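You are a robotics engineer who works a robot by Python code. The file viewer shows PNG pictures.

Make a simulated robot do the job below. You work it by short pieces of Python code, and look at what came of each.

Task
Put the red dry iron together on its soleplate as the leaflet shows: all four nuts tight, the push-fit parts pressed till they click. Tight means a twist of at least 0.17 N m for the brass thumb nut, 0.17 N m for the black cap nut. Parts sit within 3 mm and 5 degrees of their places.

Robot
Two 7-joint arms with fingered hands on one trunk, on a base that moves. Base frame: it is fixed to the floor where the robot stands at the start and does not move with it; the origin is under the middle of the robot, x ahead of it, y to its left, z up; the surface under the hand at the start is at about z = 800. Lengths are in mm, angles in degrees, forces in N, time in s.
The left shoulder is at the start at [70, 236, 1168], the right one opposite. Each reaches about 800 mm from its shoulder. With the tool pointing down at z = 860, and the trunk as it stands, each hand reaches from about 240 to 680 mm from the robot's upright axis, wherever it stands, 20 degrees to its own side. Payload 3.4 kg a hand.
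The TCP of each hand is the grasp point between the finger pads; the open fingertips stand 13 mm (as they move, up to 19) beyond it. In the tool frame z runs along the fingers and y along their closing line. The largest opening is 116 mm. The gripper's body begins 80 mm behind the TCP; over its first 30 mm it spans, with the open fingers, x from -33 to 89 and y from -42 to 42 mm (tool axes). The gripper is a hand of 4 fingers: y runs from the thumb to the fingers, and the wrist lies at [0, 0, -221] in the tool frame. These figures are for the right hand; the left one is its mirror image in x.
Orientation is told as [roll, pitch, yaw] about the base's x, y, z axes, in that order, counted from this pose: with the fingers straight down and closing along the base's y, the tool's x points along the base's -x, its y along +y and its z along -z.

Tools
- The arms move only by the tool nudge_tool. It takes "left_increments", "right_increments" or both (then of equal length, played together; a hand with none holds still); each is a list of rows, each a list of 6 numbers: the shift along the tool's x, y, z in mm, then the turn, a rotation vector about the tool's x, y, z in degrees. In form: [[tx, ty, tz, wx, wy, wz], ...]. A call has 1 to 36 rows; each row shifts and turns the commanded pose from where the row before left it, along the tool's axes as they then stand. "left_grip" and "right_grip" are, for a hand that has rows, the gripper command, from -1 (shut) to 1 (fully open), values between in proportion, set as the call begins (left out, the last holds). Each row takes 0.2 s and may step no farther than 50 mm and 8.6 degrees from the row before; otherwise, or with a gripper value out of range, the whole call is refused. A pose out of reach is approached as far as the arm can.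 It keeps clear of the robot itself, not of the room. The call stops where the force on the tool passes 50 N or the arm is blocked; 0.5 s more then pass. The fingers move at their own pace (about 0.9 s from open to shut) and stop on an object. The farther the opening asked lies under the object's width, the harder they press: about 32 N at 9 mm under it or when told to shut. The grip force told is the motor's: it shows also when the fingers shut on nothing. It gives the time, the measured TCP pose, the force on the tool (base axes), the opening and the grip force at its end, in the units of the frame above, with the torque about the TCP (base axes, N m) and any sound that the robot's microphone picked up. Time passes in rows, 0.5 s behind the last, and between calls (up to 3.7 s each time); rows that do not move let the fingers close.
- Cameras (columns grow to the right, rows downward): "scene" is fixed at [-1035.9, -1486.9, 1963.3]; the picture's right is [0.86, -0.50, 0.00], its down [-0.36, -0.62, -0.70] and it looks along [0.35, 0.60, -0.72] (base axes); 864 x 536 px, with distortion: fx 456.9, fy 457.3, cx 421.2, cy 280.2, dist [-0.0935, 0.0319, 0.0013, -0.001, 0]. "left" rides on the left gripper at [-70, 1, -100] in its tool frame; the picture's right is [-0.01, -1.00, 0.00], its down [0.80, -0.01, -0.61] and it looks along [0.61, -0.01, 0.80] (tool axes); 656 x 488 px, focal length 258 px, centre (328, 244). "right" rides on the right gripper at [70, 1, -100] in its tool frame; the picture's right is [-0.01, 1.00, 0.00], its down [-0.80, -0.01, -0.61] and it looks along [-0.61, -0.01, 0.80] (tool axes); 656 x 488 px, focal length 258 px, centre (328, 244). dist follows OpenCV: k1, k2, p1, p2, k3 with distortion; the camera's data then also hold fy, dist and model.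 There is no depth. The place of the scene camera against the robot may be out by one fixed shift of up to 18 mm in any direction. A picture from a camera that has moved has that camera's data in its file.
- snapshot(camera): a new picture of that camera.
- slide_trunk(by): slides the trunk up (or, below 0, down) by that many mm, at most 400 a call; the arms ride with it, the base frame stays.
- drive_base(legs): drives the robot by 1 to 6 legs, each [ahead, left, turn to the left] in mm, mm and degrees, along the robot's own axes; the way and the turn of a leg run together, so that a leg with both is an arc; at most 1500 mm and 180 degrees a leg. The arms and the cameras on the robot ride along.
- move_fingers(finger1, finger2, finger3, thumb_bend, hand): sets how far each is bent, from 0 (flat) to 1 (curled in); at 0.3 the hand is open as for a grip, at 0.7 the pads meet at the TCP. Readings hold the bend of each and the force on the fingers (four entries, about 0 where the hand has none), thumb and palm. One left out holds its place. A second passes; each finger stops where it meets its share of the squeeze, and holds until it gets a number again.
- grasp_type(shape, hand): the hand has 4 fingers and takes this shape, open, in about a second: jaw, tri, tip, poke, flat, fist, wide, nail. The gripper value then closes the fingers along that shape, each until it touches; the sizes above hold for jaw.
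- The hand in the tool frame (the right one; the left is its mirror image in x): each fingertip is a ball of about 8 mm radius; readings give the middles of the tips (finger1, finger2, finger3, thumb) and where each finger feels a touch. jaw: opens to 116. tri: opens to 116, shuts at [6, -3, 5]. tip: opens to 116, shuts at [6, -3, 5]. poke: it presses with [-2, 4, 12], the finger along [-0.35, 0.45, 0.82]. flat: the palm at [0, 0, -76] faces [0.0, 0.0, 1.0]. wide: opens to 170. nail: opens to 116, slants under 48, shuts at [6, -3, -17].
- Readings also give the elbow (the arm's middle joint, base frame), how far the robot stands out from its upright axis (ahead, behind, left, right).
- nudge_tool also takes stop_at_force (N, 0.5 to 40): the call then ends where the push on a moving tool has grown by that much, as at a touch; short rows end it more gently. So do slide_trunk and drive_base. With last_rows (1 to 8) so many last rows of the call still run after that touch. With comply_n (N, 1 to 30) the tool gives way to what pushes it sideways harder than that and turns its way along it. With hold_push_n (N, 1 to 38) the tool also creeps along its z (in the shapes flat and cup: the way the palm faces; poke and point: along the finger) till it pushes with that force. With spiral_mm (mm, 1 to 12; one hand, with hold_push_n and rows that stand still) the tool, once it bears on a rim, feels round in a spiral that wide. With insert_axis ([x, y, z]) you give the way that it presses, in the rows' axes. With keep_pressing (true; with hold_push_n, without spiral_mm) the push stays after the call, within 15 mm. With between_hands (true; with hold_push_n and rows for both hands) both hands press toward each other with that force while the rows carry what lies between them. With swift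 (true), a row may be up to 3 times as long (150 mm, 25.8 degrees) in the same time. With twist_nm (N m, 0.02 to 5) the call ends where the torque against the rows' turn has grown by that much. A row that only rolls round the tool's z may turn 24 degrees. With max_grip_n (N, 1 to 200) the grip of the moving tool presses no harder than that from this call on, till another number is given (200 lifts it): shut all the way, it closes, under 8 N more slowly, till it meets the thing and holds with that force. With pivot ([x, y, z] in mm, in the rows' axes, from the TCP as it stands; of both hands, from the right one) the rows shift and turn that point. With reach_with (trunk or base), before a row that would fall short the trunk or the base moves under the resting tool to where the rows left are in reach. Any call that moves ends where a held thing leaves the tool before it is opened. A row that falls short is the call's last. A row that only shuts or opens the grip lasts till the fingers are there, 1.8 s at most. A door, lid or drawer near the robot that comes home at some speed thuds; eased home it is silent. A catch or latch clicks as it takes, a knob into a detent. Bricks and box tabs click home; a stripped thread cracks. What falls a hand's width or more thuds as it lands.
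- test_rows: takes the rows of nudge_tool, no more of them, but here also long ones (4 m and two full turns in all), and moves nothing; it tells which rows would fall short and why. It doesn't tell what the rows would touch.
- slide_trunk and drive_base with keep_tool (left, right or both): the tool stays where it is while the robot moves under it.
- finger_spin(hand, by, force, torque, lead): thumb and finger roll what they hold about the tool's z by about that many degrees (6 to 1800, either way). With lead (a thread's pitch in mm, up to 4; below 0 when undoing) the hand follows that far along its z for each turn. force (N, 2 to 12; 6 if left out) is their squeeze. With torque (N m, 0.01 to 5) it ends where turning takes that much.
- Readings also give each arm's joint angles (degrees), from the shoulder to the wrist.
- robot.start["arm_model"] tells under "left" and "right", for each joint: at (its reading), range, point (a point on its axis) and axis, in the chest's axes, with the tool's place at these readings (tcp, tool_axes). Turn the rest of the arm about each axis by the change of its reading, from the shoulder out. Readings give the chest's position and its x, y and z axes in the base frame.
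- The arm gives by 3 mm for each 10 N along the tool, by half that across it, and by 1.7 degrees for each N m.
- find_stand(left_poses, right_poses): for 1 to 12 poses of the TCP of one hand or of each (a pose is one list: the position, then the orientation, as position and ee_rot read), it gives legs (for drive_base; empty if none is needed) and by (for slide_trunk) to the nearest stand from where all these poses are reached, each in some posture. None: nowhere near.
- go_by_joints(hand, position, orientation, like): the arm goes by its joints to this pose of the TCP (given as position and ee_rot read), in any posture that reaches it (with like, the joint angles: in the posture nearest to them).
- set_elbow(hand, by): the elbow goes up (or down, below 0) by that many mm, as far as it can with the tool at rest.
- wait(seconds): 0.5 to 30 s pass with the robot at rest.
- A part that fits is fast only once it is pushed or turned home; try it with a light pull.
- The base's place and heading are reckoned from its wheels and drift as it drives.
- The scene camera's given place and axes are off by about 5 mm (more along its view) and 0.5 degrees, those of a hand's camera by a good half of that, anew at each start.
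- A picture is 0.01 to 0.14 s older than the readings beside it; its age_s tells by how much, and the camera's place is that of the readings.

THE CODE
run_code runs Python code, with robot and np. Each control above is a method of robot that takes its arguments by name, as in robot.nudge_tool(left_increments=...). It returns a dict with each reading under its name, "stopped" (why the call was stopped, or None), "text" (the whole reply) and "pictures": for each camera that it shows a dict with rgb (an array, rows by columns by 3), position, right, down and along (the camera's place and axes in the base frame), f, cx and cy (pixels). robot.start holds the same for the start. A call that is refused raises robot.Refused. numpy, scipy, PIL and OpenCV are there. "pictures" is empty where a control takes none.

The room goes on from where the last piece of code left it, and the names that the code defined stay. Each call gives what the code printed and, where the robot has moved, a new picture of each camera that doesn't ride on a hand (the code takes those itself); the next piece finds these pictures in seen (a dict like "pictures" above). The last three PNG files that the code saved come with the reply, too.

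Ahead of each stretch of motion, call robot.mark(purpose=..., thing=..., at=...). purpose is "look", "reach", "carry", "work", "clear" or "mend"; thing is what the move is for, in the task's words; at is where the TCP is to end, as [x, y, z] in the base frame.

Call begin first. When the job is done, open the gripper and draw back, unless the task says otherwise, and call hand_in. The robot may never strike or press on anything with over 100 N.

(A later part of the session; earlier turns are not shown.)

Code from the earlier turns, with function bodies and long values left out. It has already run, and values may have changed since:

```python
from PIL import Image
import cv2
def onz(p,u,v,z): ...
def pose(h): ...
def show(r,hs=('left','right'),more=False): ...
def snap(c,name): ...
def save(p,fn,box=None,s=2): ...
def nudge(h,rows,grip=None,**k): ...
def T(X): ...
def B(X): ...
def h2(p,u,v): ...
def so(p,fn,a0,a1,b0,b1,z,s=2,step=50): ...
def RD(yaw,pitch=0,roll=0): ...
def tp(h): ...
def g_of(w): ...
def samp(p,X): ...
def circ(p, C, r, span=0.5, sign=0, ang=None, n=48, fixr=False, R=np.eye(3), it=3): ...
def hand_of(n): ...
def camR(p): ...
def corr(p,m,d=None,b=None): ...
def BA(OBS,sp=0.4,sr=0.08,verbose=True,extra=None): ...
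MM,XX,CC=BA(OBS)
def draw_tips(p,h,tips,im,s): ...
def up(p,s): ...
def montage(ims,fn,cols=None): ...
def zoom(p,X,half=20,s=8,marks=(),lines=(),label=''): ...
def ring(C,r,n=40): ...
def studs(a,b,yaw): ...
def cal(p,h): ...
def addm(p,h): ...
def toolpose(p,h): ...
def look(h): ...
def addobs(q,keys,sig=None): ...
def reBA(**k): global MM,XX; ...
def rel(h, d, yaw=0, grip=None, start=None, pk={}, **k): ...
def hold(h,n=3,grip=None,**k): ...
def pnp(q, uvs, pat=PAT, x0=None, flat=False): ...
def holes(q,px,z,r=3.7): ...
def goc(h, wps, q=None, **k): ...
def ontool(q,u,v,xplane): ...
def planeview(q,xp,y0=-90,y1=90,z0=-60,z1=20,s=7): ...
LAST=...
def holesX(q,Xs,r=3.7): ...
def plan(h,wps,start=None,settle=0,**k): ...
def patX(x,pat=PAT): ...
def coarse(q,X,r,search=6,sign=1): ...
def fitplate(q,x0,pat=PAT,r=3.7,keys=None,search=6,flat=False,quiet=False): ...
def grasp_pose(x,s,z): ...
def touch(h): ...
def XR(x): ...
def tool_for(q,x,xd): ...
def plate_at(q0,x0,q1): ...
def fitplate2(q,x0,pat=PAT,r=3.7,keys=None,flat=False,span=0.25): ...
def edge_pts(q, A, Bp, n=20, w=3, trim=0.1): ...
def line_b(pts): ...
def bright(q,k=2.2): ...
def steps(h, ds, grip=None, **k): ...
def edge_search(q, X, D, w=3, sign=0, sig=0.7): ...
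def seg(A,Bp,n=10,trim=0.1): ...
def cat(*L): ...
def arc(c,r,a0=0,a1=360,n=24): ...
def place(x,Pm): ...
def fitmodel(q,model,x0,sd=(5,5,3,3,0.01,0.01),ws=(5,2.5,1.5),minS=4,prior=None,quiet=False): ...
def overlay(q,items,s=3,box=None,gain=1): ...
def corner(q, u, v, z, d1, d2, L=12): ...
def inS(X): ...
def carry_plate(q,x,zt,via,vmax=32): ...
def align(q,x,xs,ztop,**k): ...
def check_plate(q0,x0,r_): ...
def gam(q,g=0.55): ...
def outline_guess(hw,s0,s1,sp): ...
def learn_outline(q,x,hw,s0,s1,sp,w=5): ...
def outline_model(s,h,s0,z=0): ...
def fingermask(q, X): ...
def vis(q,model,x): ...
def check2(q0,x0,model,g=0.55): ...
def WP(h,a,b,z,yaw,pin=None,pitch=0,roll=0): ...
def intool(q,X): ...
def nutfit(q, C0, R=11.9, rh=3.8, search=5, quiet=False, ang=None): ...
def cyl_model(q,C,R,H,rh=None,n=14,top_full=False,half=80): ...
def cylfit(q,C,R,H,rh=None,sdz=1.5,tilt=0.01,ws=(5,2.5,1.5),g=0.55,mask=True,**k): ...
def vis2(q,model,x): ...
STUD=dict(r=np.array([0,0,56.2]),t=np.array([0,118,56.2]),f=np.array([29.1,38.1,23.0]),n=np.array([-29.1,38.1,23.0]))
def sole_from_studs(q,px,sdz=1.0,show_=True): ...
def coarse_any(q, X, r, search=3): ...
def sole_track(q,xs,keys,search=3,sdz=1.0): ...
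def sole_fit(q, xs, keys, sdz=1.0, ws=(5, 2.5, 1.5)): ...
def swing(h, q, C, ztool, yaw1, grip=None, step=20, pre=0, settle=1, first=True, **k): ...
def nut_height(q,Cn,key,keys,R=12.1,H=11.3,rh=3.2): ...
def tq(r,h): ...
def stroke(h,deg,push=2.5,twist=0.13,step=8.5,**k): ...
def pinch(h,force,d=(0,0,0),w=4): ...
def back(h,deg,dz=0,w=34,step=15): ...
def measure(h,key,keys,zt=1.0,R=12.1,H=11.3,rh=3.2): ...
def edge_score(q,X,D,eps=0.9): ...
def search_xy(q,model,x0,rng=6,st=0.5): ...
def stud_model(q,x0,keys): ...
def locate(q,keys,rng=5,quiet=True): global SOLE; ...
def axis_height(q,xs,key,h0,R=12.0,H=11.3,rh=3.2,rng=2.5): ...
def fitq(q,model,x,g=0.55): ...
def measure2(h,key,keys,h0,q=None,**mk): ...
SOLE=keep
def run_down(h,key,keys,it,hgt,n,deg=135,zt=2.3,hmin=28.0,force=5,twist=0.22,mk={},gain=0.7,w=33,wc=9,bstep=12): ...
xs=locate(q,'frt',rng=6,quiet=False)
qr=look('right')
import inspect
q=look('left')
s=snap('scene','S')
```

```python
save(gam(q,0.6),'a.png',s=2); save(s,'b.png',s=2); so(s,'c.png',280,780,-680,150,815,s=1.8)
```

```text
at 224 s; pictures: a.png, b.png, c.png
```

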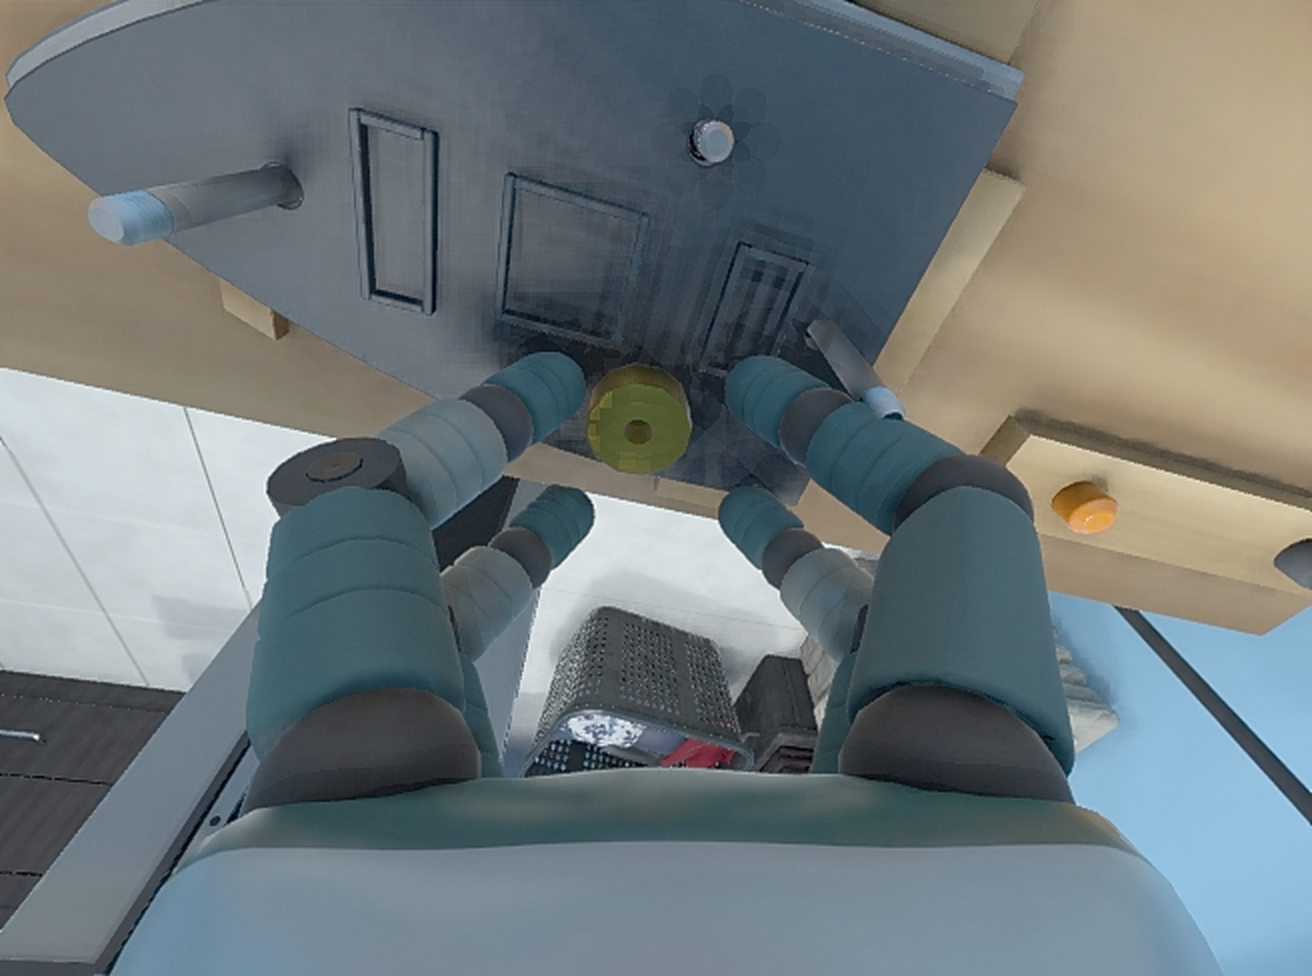

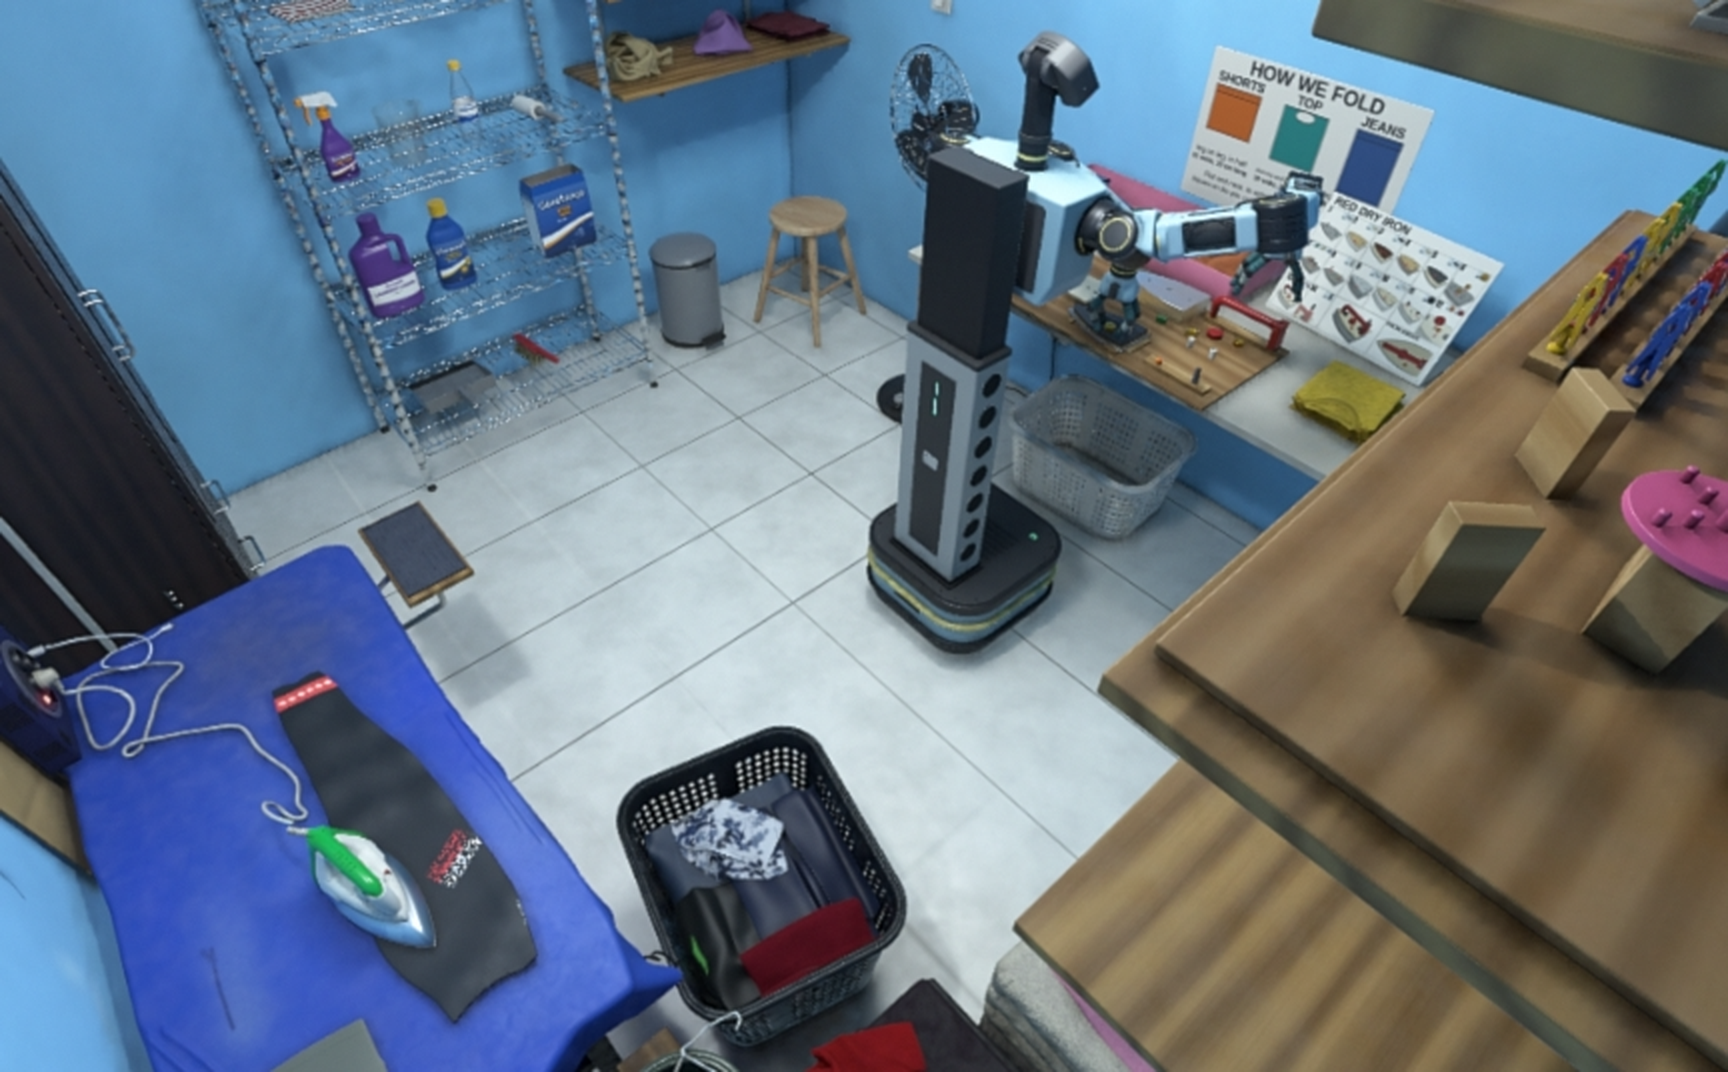

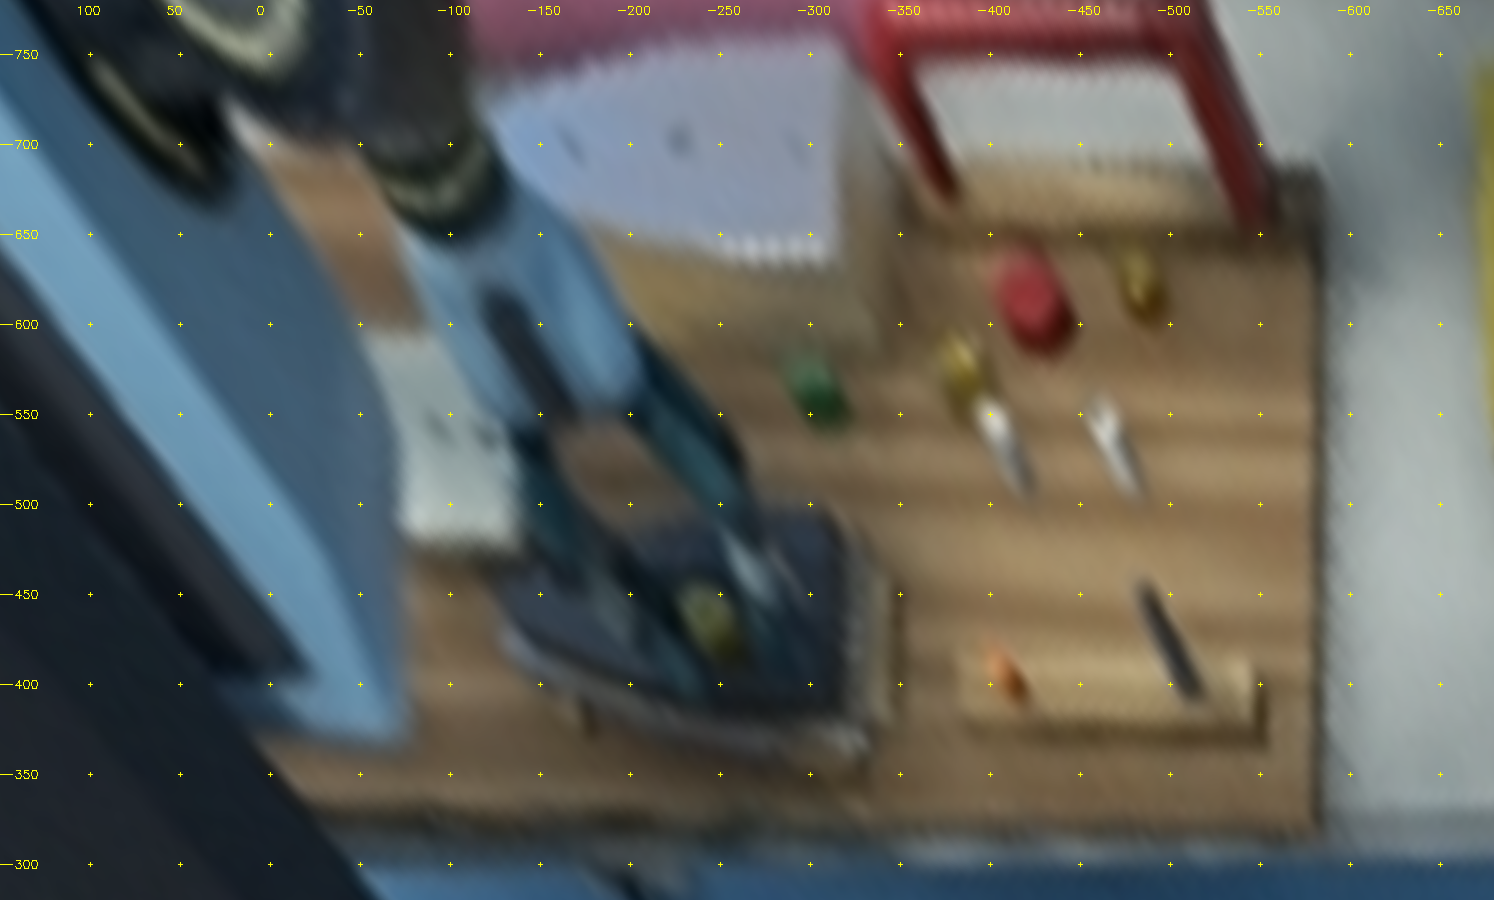

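```python
PB={'left':np.array([-19.,0,5]),'right':np.array([19.,0,5])}; LEAN={'left':7.,'right':-7.}
def NPo(h,C,yaw,lean=None):
    # pose with the middle of the two pinching balls at C (table axes)
    return WP(h,*C,yaw,pin=PB[h],pitch=LEAN[h] if lean is None else lean)
def ballT(h,q=None):
    t,R=q['tool'] if q is not None else pose(h); return T(t+R@PB[h])
def upv(h,lean=None): return RD(0,LEAN[h] if lean is None else lean).T@np.array([0,0,1.])
q,it,hh,Q=measure2('left','n','tf',28.5,q=q)
xs=locate(q,'tf',rng=4); print(xs.round(2)); SOLE=xs.copy()
C=T(place(xs,STUD['n']*[1,1,0]+[0,0,hh])); print('nut top',C.round(2),'balls',ballT('left',q).round(2))
robot.mark(purpose='mend',thing='brass thumb nut',at=NPo('left',C-[0,0,2.2],10)[0].round(1).tolist())
b0=ballT('left',q)
wps=[NPo('left',[b0[0]-7,b0[1]+0.5,b0[2]+0.5],13,3),NPo('left',C-[0,0,1.2],10)]
rows=plan('left',wps,start=q['tool'],vmax=25,settle=2); print(len(rows))
r=nudge('left',rows); show(r,['left'],True)
q,it,hh,Q=measure2('left','n','tf',hh); xs=locate(q,'tf',rng=4); C=T(place(xs,STUD['n']*[1,1,0]+[0,0,hh])); print('nut top',C.round(2),'balls',ballT('left',q).round(2))
save(gam(q,0.6),'a.png',s=2)
```

```text
L80 sole [ 405.8 -345.7  820.     0.2] q 0.84 height 28.25 in tool [-7.32  4.63  4.32]
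[ 405.83 -345.67  820.01    0.21    0.      0.  ]
nut top [ 376.59 -307.68  848.26] balls [ 389.08 -309.12  847.64]
5
t 225.2 stopped: None
  left pos [409.2, -244.6, 852.9] rot [0.0, 7.4, 20.4] F [-0.1, -0.2, 0.1] T [-0.03, 0.0, 0.01] w 33.8 gf 0.0
    tips [[-19.3, 24.3, 4.8], [19.6, 23.9, 4.0], [18.9, -24.8, 5.2], [-19.6, -24.7, 3.6]] ff [0.0, 0.0, 0.0, 0.0, 0.0, 0.0] q [78.1, -6.8, -97.9, 98.0, -96.1, 82.1, 25.9]
  | left joints allow a turn about the tool's z of: [190.0, -150.0]
L81 sole [ 405.2 -345.3  820.2   -0.4] q 0.86 height 28.50 in tool [-14.51  -0.08   2.4 ]
nut top [ 376.36 -307.    848.67] balls [ 380.4  -306.17  845.52]
at 225 s; pictures: scene, a.png
```

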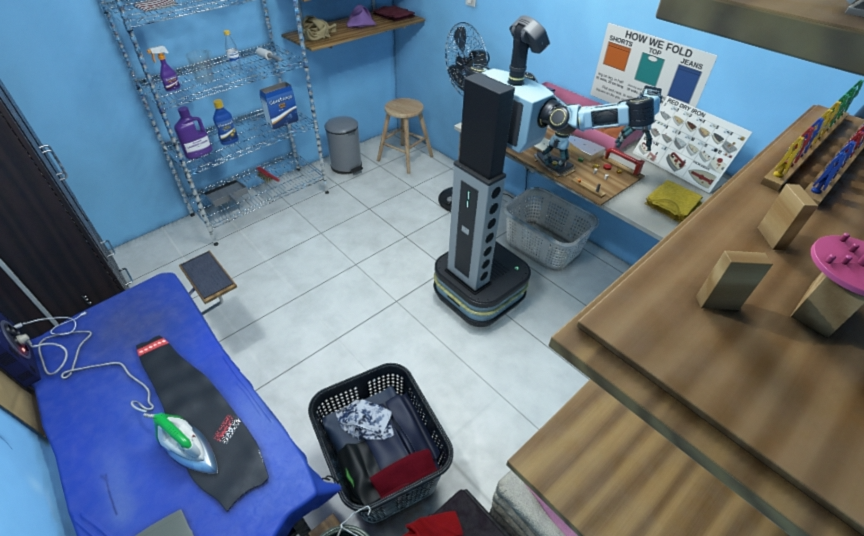

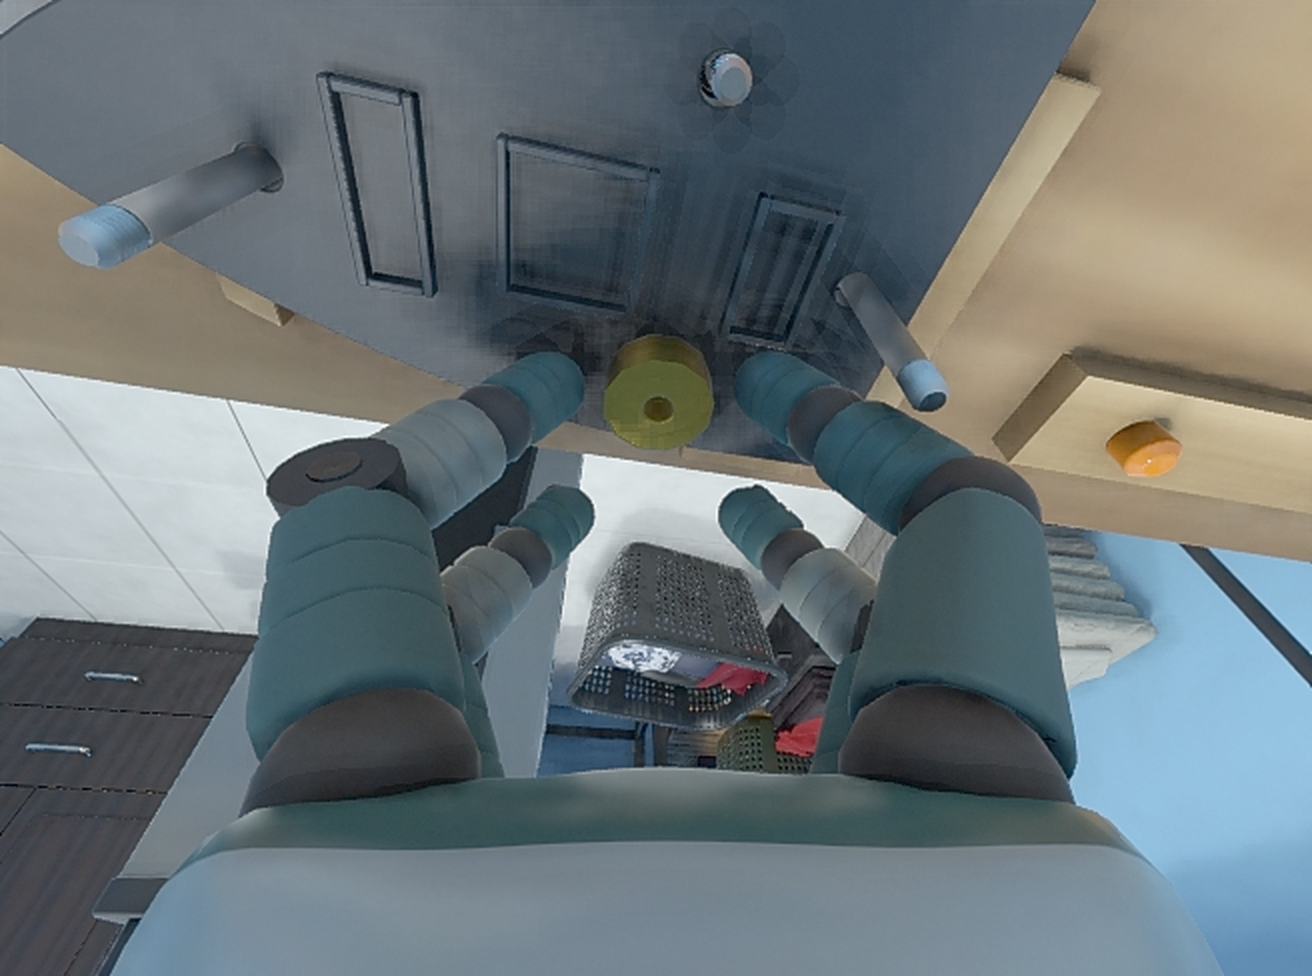

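```python
def shift_row(h,d,R=None):
    R=pose(h)[1] if R is None else R
    return [*(R.T@B(np.array(d,float))).tolist(),0,0,0]
def turn_rows(h,deg,dz=0,step=8.5,ease=False):
    # clockwise by deg about the vertical through the pinch, dz = rise over the whole turn
    n=int(np.ceil(abs(deg)/step)); w=np.ones(n)
    if ease: n+=1; w=np.ones(n); w[0]=w[-1]=0.5
    w/=w.sum(); u=upv(h)
    return [[*(u*dz*a).tolist(),*(-u*deg*a).tolist()] for a in w]
def tq2(r,h):
    t,R=pose(h); F=np.array(r[h+'_force']); Tq=np.array(r[h+'_torque']); return float(Tq[2]-np.cross(R@PB[h]/1000,F)[2])
def sounds(r): return [l for l in r['text'].split('\n') if any(k in l.lower() for k in ('sound','heard','click','crack','thud','microph'))]
def rep(r,h,tag=''):
    print(tag,'yaw %.0f stop %s | F %s tq %.3f w %.1f ff %s touch %s'%(tp(h)[1][2],r['stopped'],T(np.array(r[h+'_force'])).round(1),tq2(r,h),r[h+'_grip_width'],r[h+'_finger forces'],r.get(h+'_touch')),sounds(r))
robot.mark(purpose='work',thing='brass thumb nut',at=NPo('left',C-[0,0,2.2],-90)[0].round(1).tolist())
d=(C-[0,0,2.2]-ballT('left',q))*0.8; print(d)
r=nudge('left',[shift_row('left',d)])
r=hold('left',2,g_of(9),max_grip_n=7); rep(r,'left','pinch')
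r=nudge('left',turn_rows('left',100,-0.28),pivot=PB['left'].tolist(),twist_nm=0.2); rep(r,'left','turn')
q=look('left'); print(ballT('left',q)); save(gam(q,0.6),'a.png',s=2)
```

```text
[-3.23000473 -0.66505356  0.76262114]
pinch yaw 10 stop None | F [-0.6  0.1 -0.3] tq 0.046 w 18.5 ff [6.6, 0.0, 0.0, 0.1, 6.1, 0.0] touch [[-19.6, 12.2, 4.0], None, None, [-16.6, -12.1, 3.5]] []
turn yaw -90 stop None | F [-0.3  5.3  0.6] tq 0.015 w 17.3 ff [7.1, 0.0, 0.0, 0.0, 6.9, 0.1] touch [[-19.2, 12.5, 2.4], None, None, [-20.2, -12.8, 4.5]] []
L82 tool(T) [ 378.43 -286.16  853.7 ] [ -0.13   6.96 -89.76] read [ 377.6 -287.7  853.7]
[ 378.49232571 -304.41504698  846.43446058]
at 230 s; pictures: scene, a.png
```

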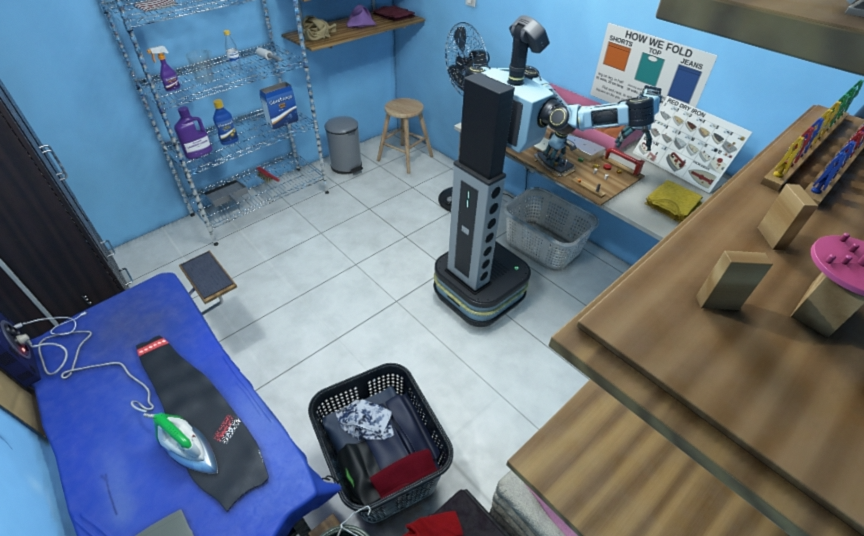

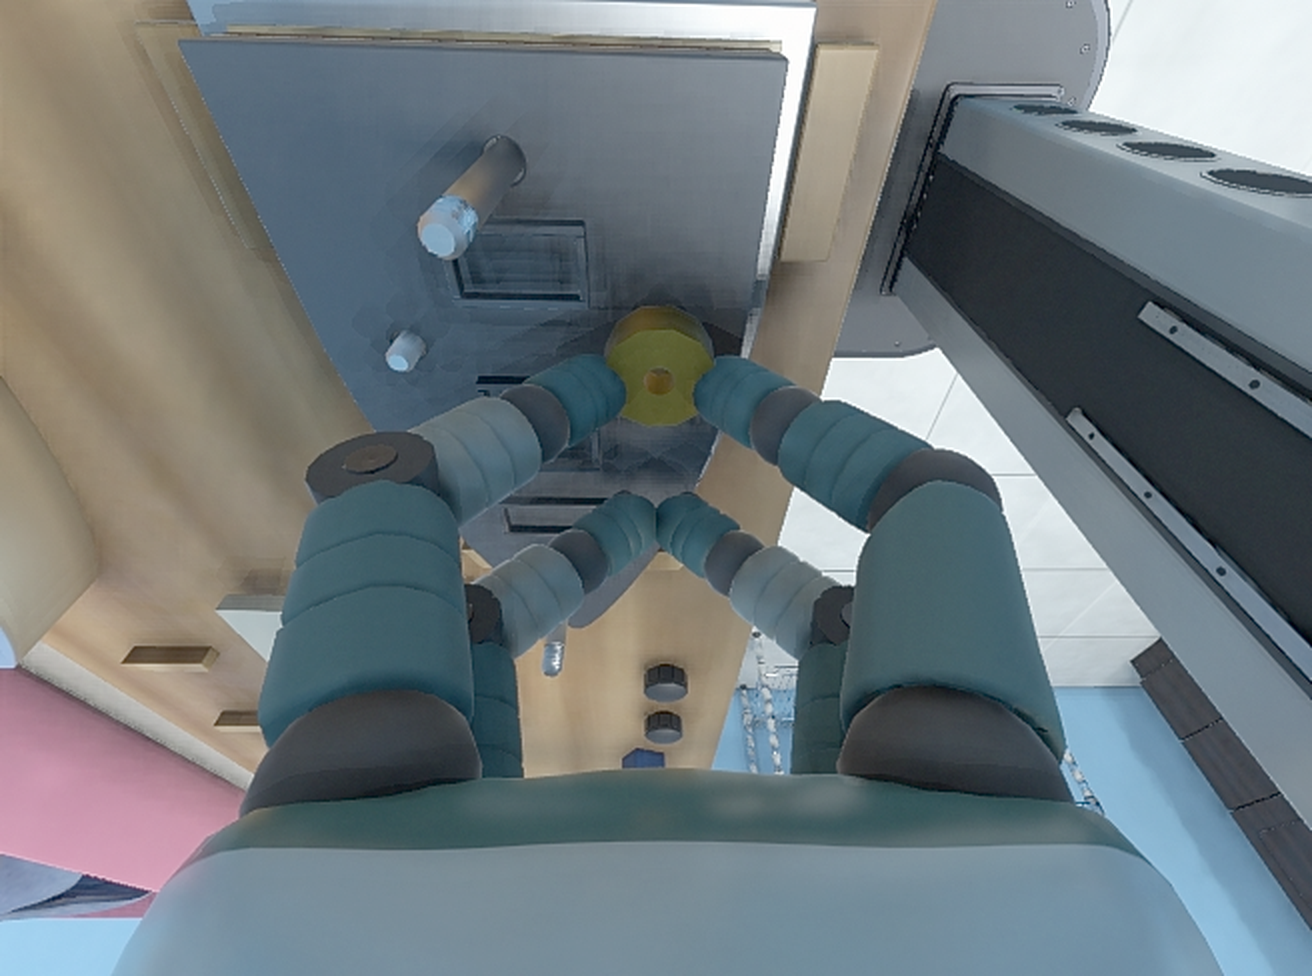

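```python
robot.mark(purpose='mend',thing='board under the iron',at=(pose('left')[0]+B([34,0,0])).round(1).tolist())
r=hold('left',1,g_of(4),max_grip_n=16); rep(r,'left','grip')
ds=[[1.5,0.5,0],[2.5,0.5,0]]+[[3.5,0,0]]*8+[[2.5,0,0],[1.5,0,0]]
r=steps('left',ds,stop_at_force=22); rep(r,'left','push'); print(tp('left'))
q=look('left'); print(ballT('left',q)); save(gam(q,0.6),'a.png',s=2)
```

```text
grip yaw -90 stop None | F [-1.2  7.6  2. ] tq -0.008 w 15.7 ff [14.5, 0.1, 0.0, 0.0, 15.0, 0.0] touch [[-19.6, 11.2, 3.2], None, None, [-18.9, -12.0, 2.9]] []
push yaw -91 stop stopped in row 12 (left hand): the held thing left the tool; the commanded pose is now the measured one | F [0.3 2.7 0.7] tq 0.006 w 10.5 ff [0.1, 0.0, 0.1, 0.0, 0.0, 0.1] touch None []
(array([ 415.67494838, -284.30036456,  854.3       ]), array([ -0.6,   7.3, -90.7]))
L83 tool(T) [ 416.43 -283.99  855.13] [ -0.71   7.26 -90.96] read [ 415.7 -284.3  854.3]
[ 416.06754307 -302.19802291  847.77281022]
at 234 s; pictures: scene, a.png
```

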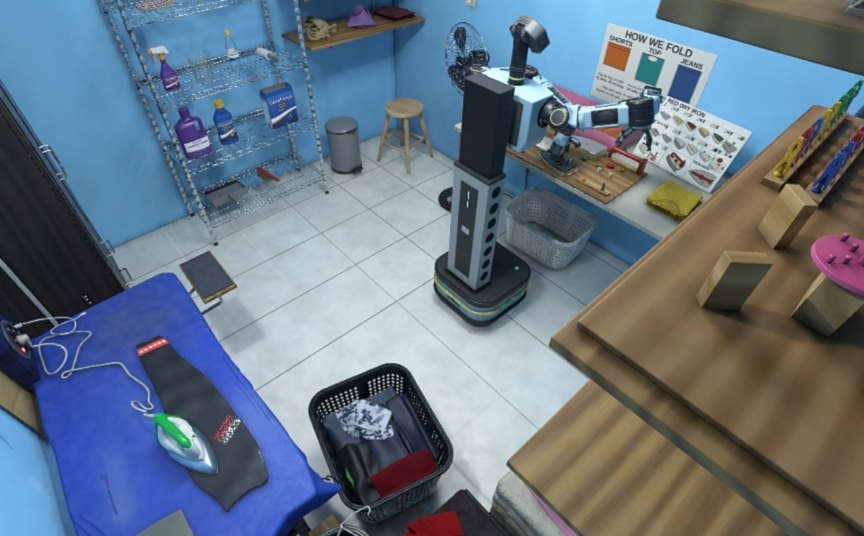

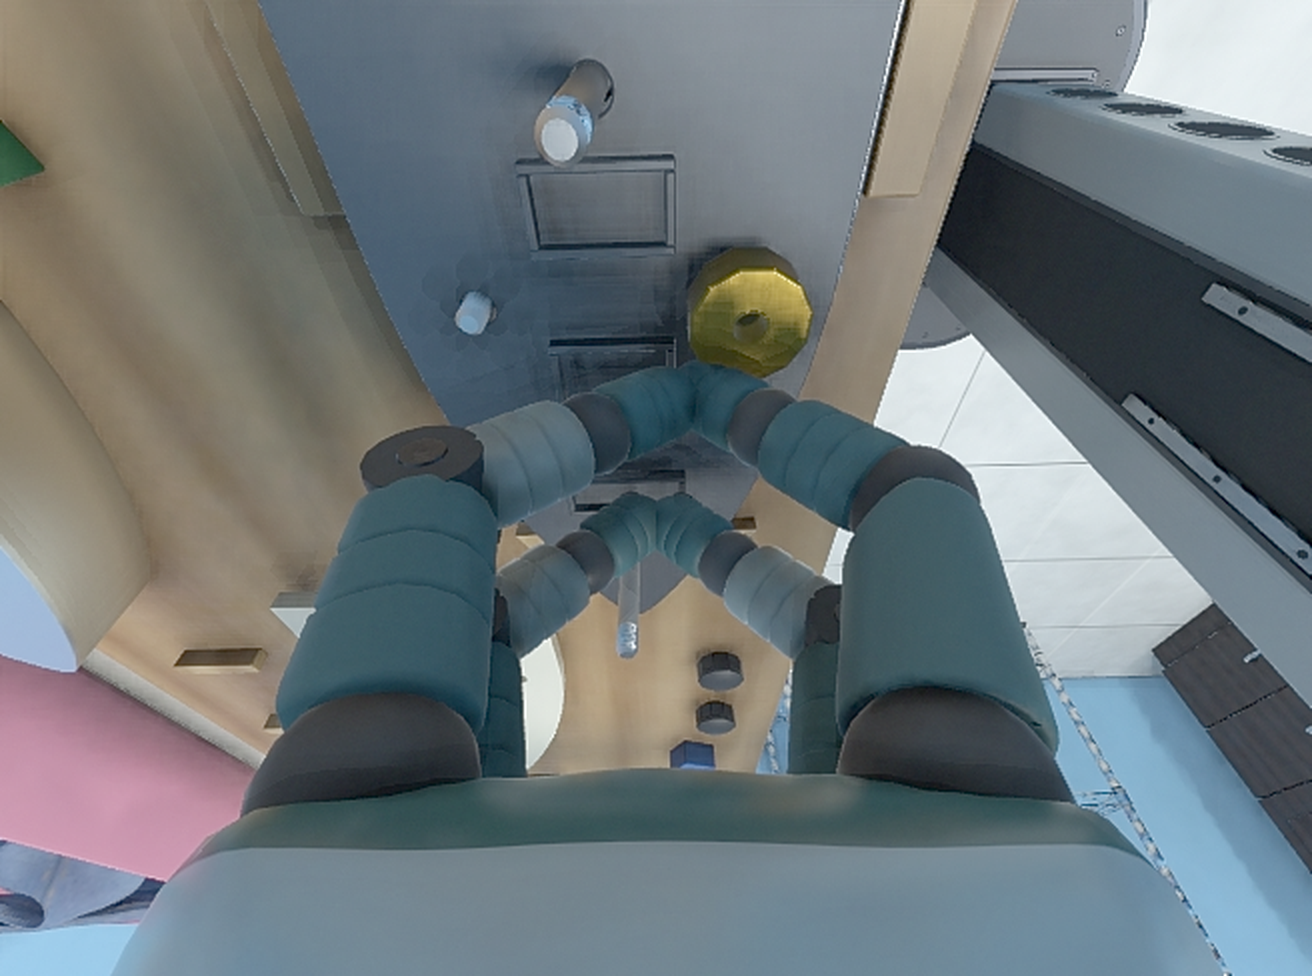

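```python
X=onz(q,*h2(q,561,140)[1:],820+56.2); print('rear stud',T(X)); 
SOLE[:2]=T(X)[:2]
xs=locate(q,'rf',rng=4,quiet=False); SOLE=xs.copy()
hh=axis_height(q,xs,'n',28.2); C=T(place(xs,STUD['n']*[1,1,0]+[0,0,hh])); print(hh,C.round(2),ballT('left',q).round(2),intool(q,B(C)).round(1))
M=stud_model(q,xs,'rtf')
Image.fromarray(overlay(gam(q),[place(xs,M[0]),ring(B(C),12)],s=3,box=(150,0,500,380))).save('a.png')
print(LAST['left_fingertips'])
s=snap('scene','S'); so(s,'c.png',280,780,-680,150,815,s=1.8)
```

```text
rear stud [ 426.97696012 -353.47834178  876.2       ]
fit [ 427.07 -353.75  821.06    0.97    0.      0.  ] n 44/44 med 0.24 px, out 4
28.79999999999999 [ 397.33 -316.15  849.86] [ 416.07 -302.2   847.77] [-32.9 -18.6   1.4]
[[-18.8, -2.4, -2.6], [18.4, 4.9, 1.3], [18.8, -5.8, 1.2], [-18.1, -10.3, 3.3]]
at 235 s; pictures: a.png, c.png
```

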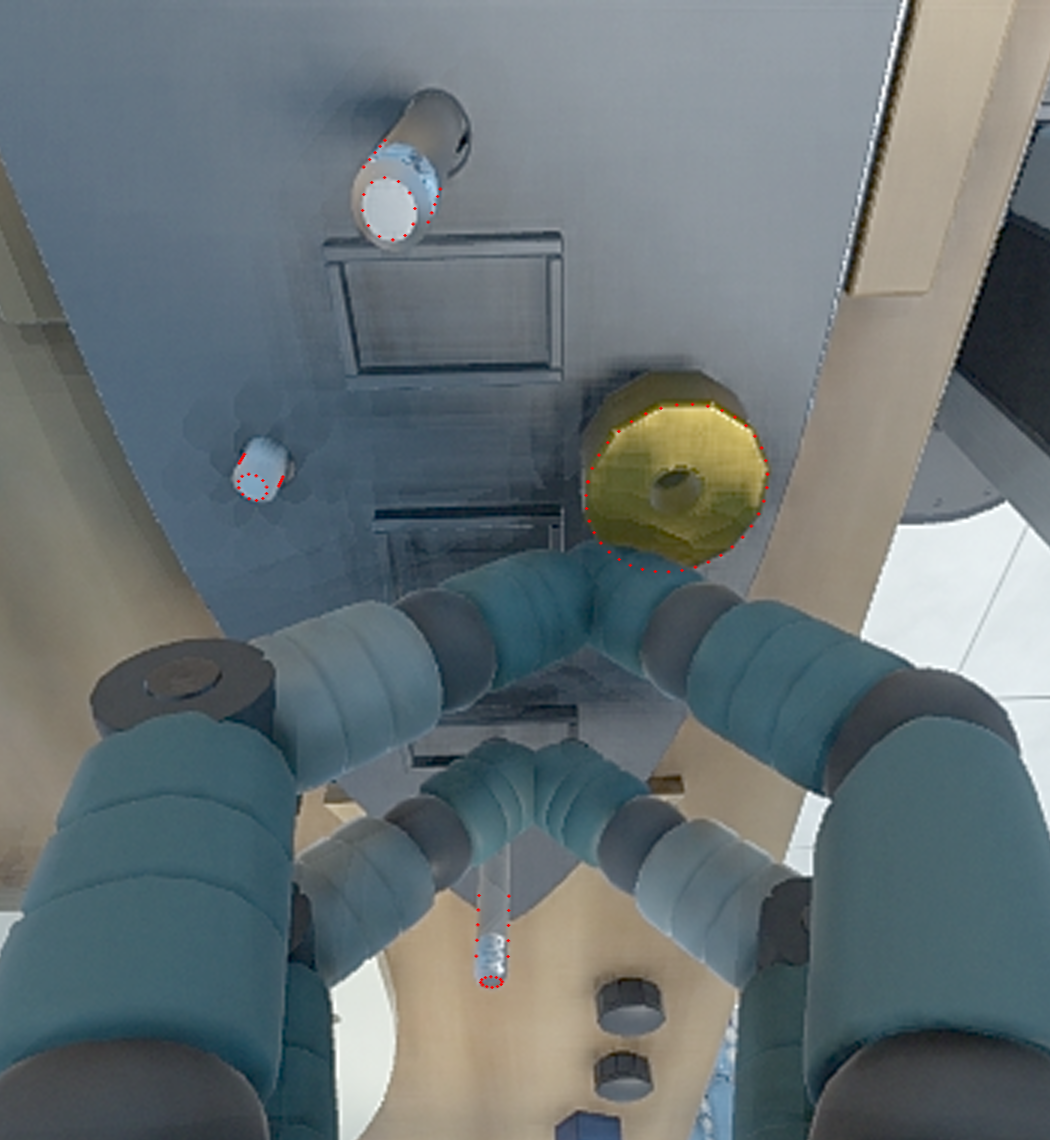

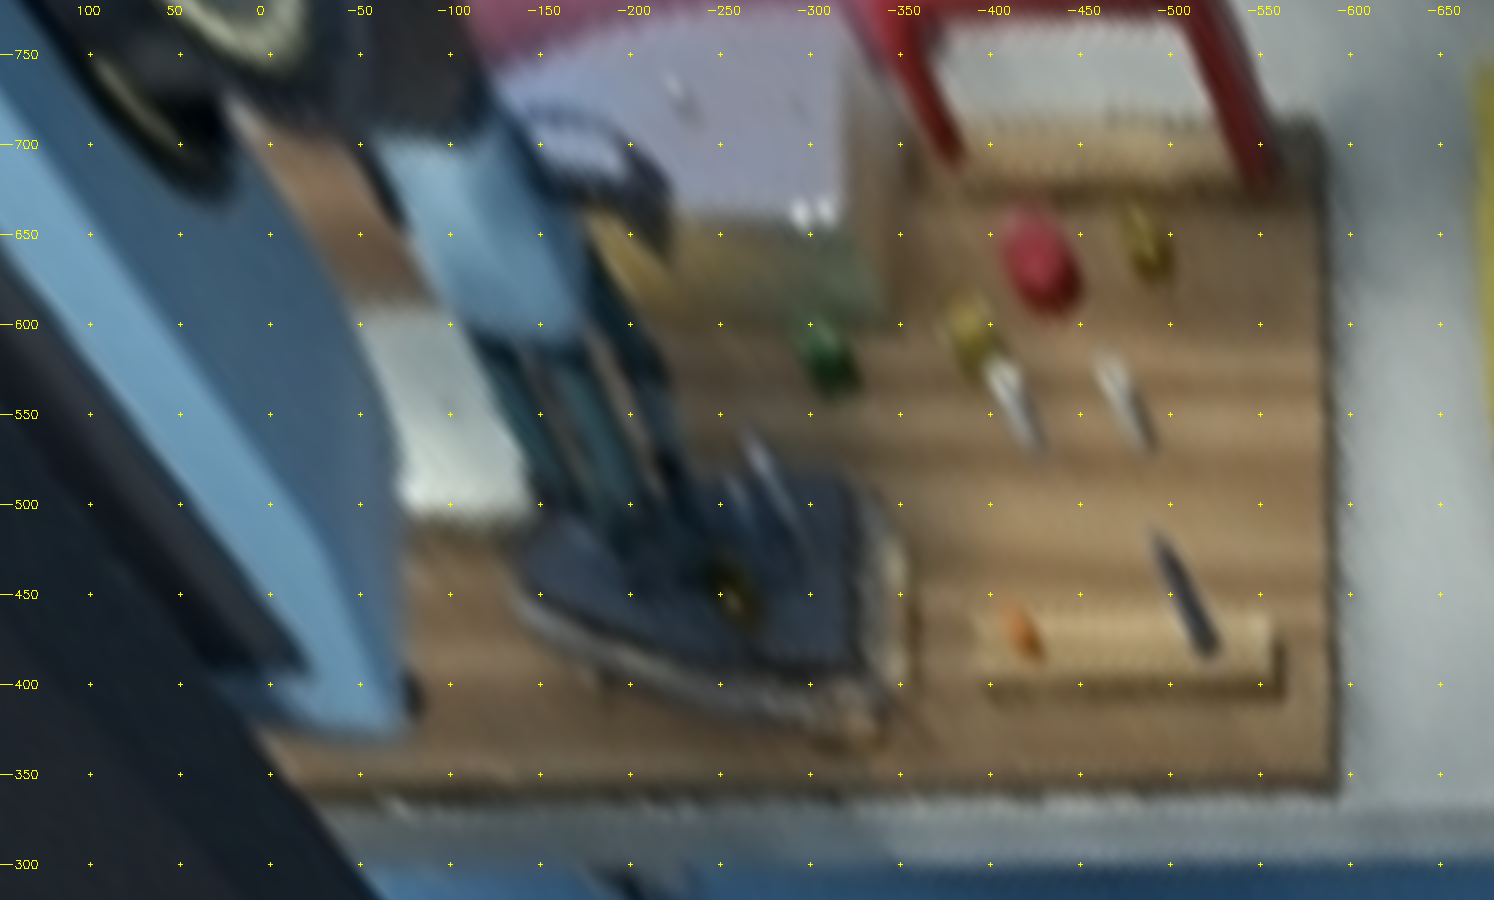

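```python
robot.mark(purpose='reach',thing='brass thumb nut',at=NPo('left',C-[0,0,2.5],10)[0].round(1).tolist())
r=steps('left',[[0.5,2,4],[0,1,8]]); rep(r,'left','lift')
b0=ballT('left'); C=np.array([397.3,-316.2,848.6])
wps=[NPo('left',[(b0[0]+C[0])/2,(b0[1]+C[1])/2,861],-65),NPo('left',[C[0],C[1],860],-30),NPo('left',[C[0],C[1],853],10)]
rows=plan('left',wps,settle=2); print(len(rows))
r=nudge('left',rows,g_of(35),max_grip_n=7); rep(r,'left','swing')
def meas(h,key,keys,h0,q=None,rng=4,**mk):
    global SOLE
    import io,contextlib
    if q is None:
        with contextlib.redirect_stdout(io.StringIO()): q=look(h)
    xs=locate(q,keys,rng=rng); Q=fitq(q,vis2(q,stud_model(q,xs,keys),xs),xs)
    hh=axis_height(q,xs,key,h0,**mk); C=T(place(xs,STUD[key]*[1,1,0]+[0,0,hh])); e=C-ballT(h,q)
    print(q['name'],'sole',xs[:4].round(1),'q %.2f height %.2f nut-balls'%(Q,hh),e.round(2))
    if Q>0.7: SOLE=np.r_[0.5*(SOLE[:4]+xs[:4]),0,0]
    return q,e,hh,Q
SOLE[2]=820
q,e,hh,Q=meas('left','n','tf',28.2); save(gam(q,0.6),'a.png',s=2)
```

```text
lift yaw -90 stop None | F [1.2 0.2 1.1] tq -0.021 w 3.5 ff [0.0, 0.0, 0.0, 0.0, 0.1, 0.0] touch None []
17
swing yaw 10 stop None | F [ 0.6 -0.3  0.4] tq -0.003 w 33.4 ff [0.0, 0.0, 0.0, 0.0, 0.0, 0.1] touch None []
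L84 sole [ 426.1 -355.9  819.4    1. ] q 0.84 height 28.10 nut-balls [-1.2  -1.08 -4.82]
at 239 s; pictures: scene, a.png
```

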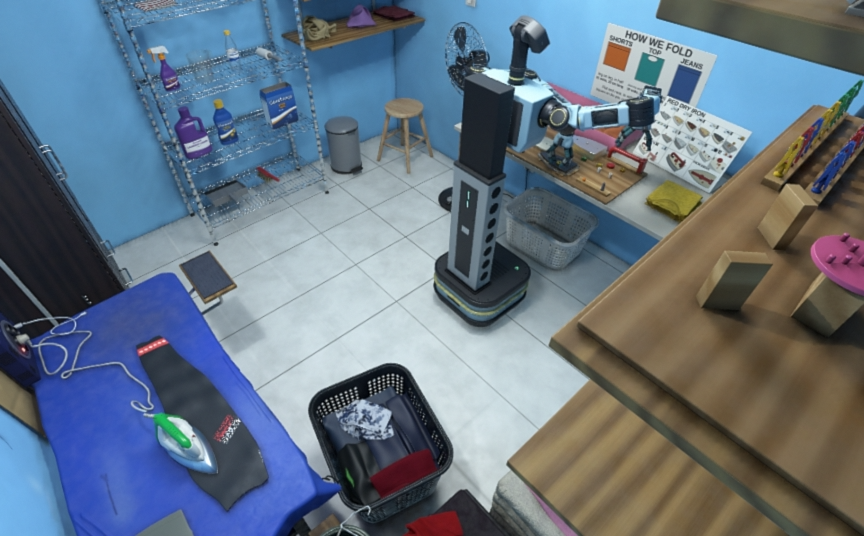

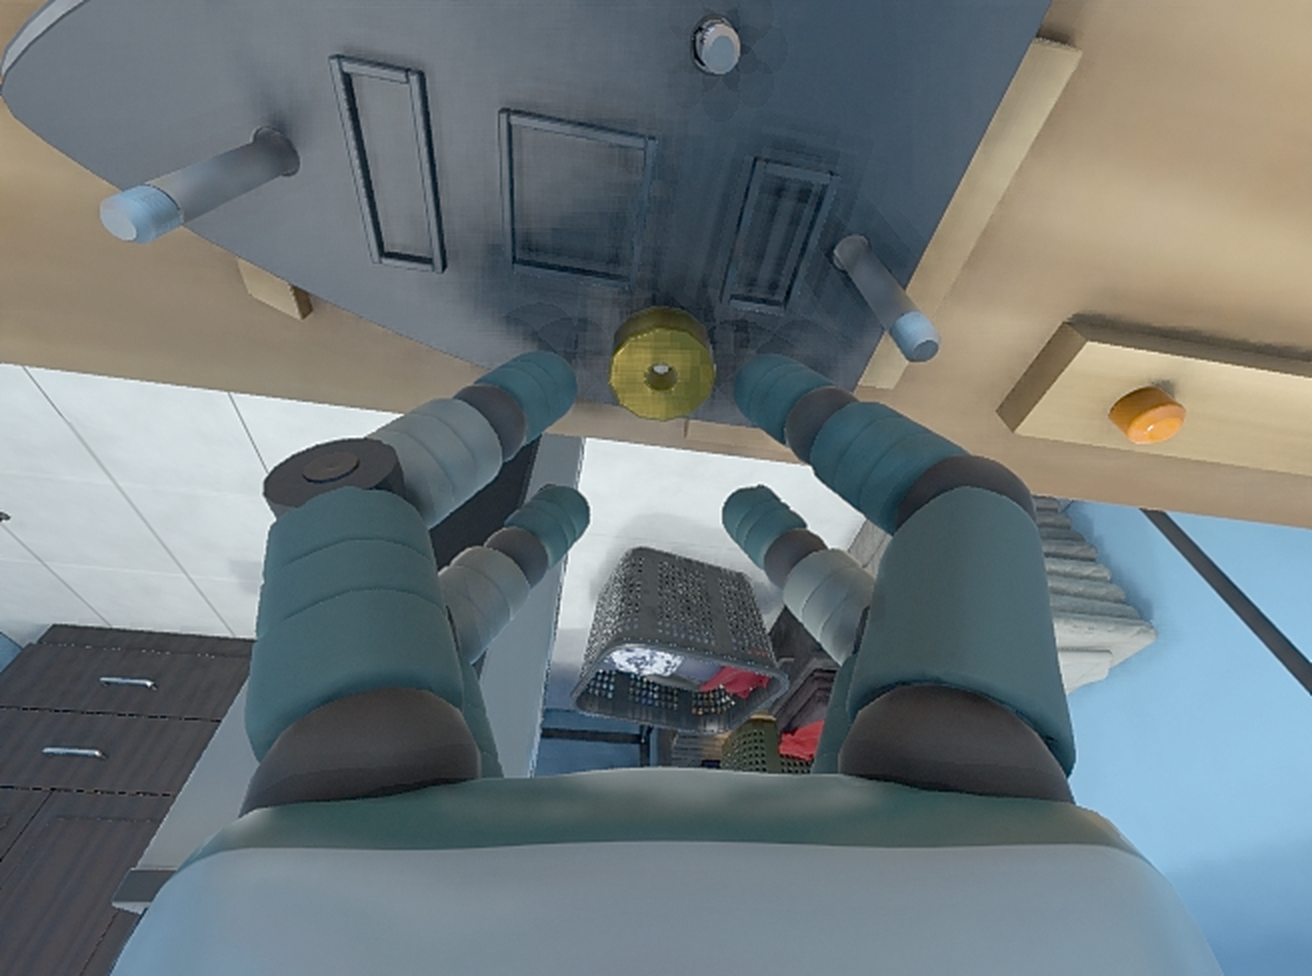

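```python
keep=SOLE.copy(); q2=CC['L82']; SOLE=np.array([406.5,-343.5,820.5,0,0,0.])
xs=locate(q2,'rf',rng=4,quiet=False); hh2=axis_height(q2,xs,'n',28.2); C2=place(xs,STUD['n']*[1,1,0]+[0,0,hh2]); print(hh2,intool(q2,C2).round(2),q2['tips'])
SOLE=keep
Image.fromarray(overlay(gam(q2),[place(xs,stud_model(q2,xs,'rf')[0]),ring(C2,12),q2['tool'][0]+q2['tips']@q2['tool'][1].T],s=5,box=(180,60,440,290))).save('a.png')
```

```text
fit [ 406.77 -344.77  819.85   -0.79   -0.      0.  ] n 44/44 med 0.27 px, out 3
27.949999999999992 [-20.67  -0.31   3.42] [[-18.1  13.4   5. ]
 [ 18.7   6.6   1.3]
 [ 18.6  -7.2   0.9]
 [-18.4 -16.    4.4]]
at 239 s; pictures: a.png
```

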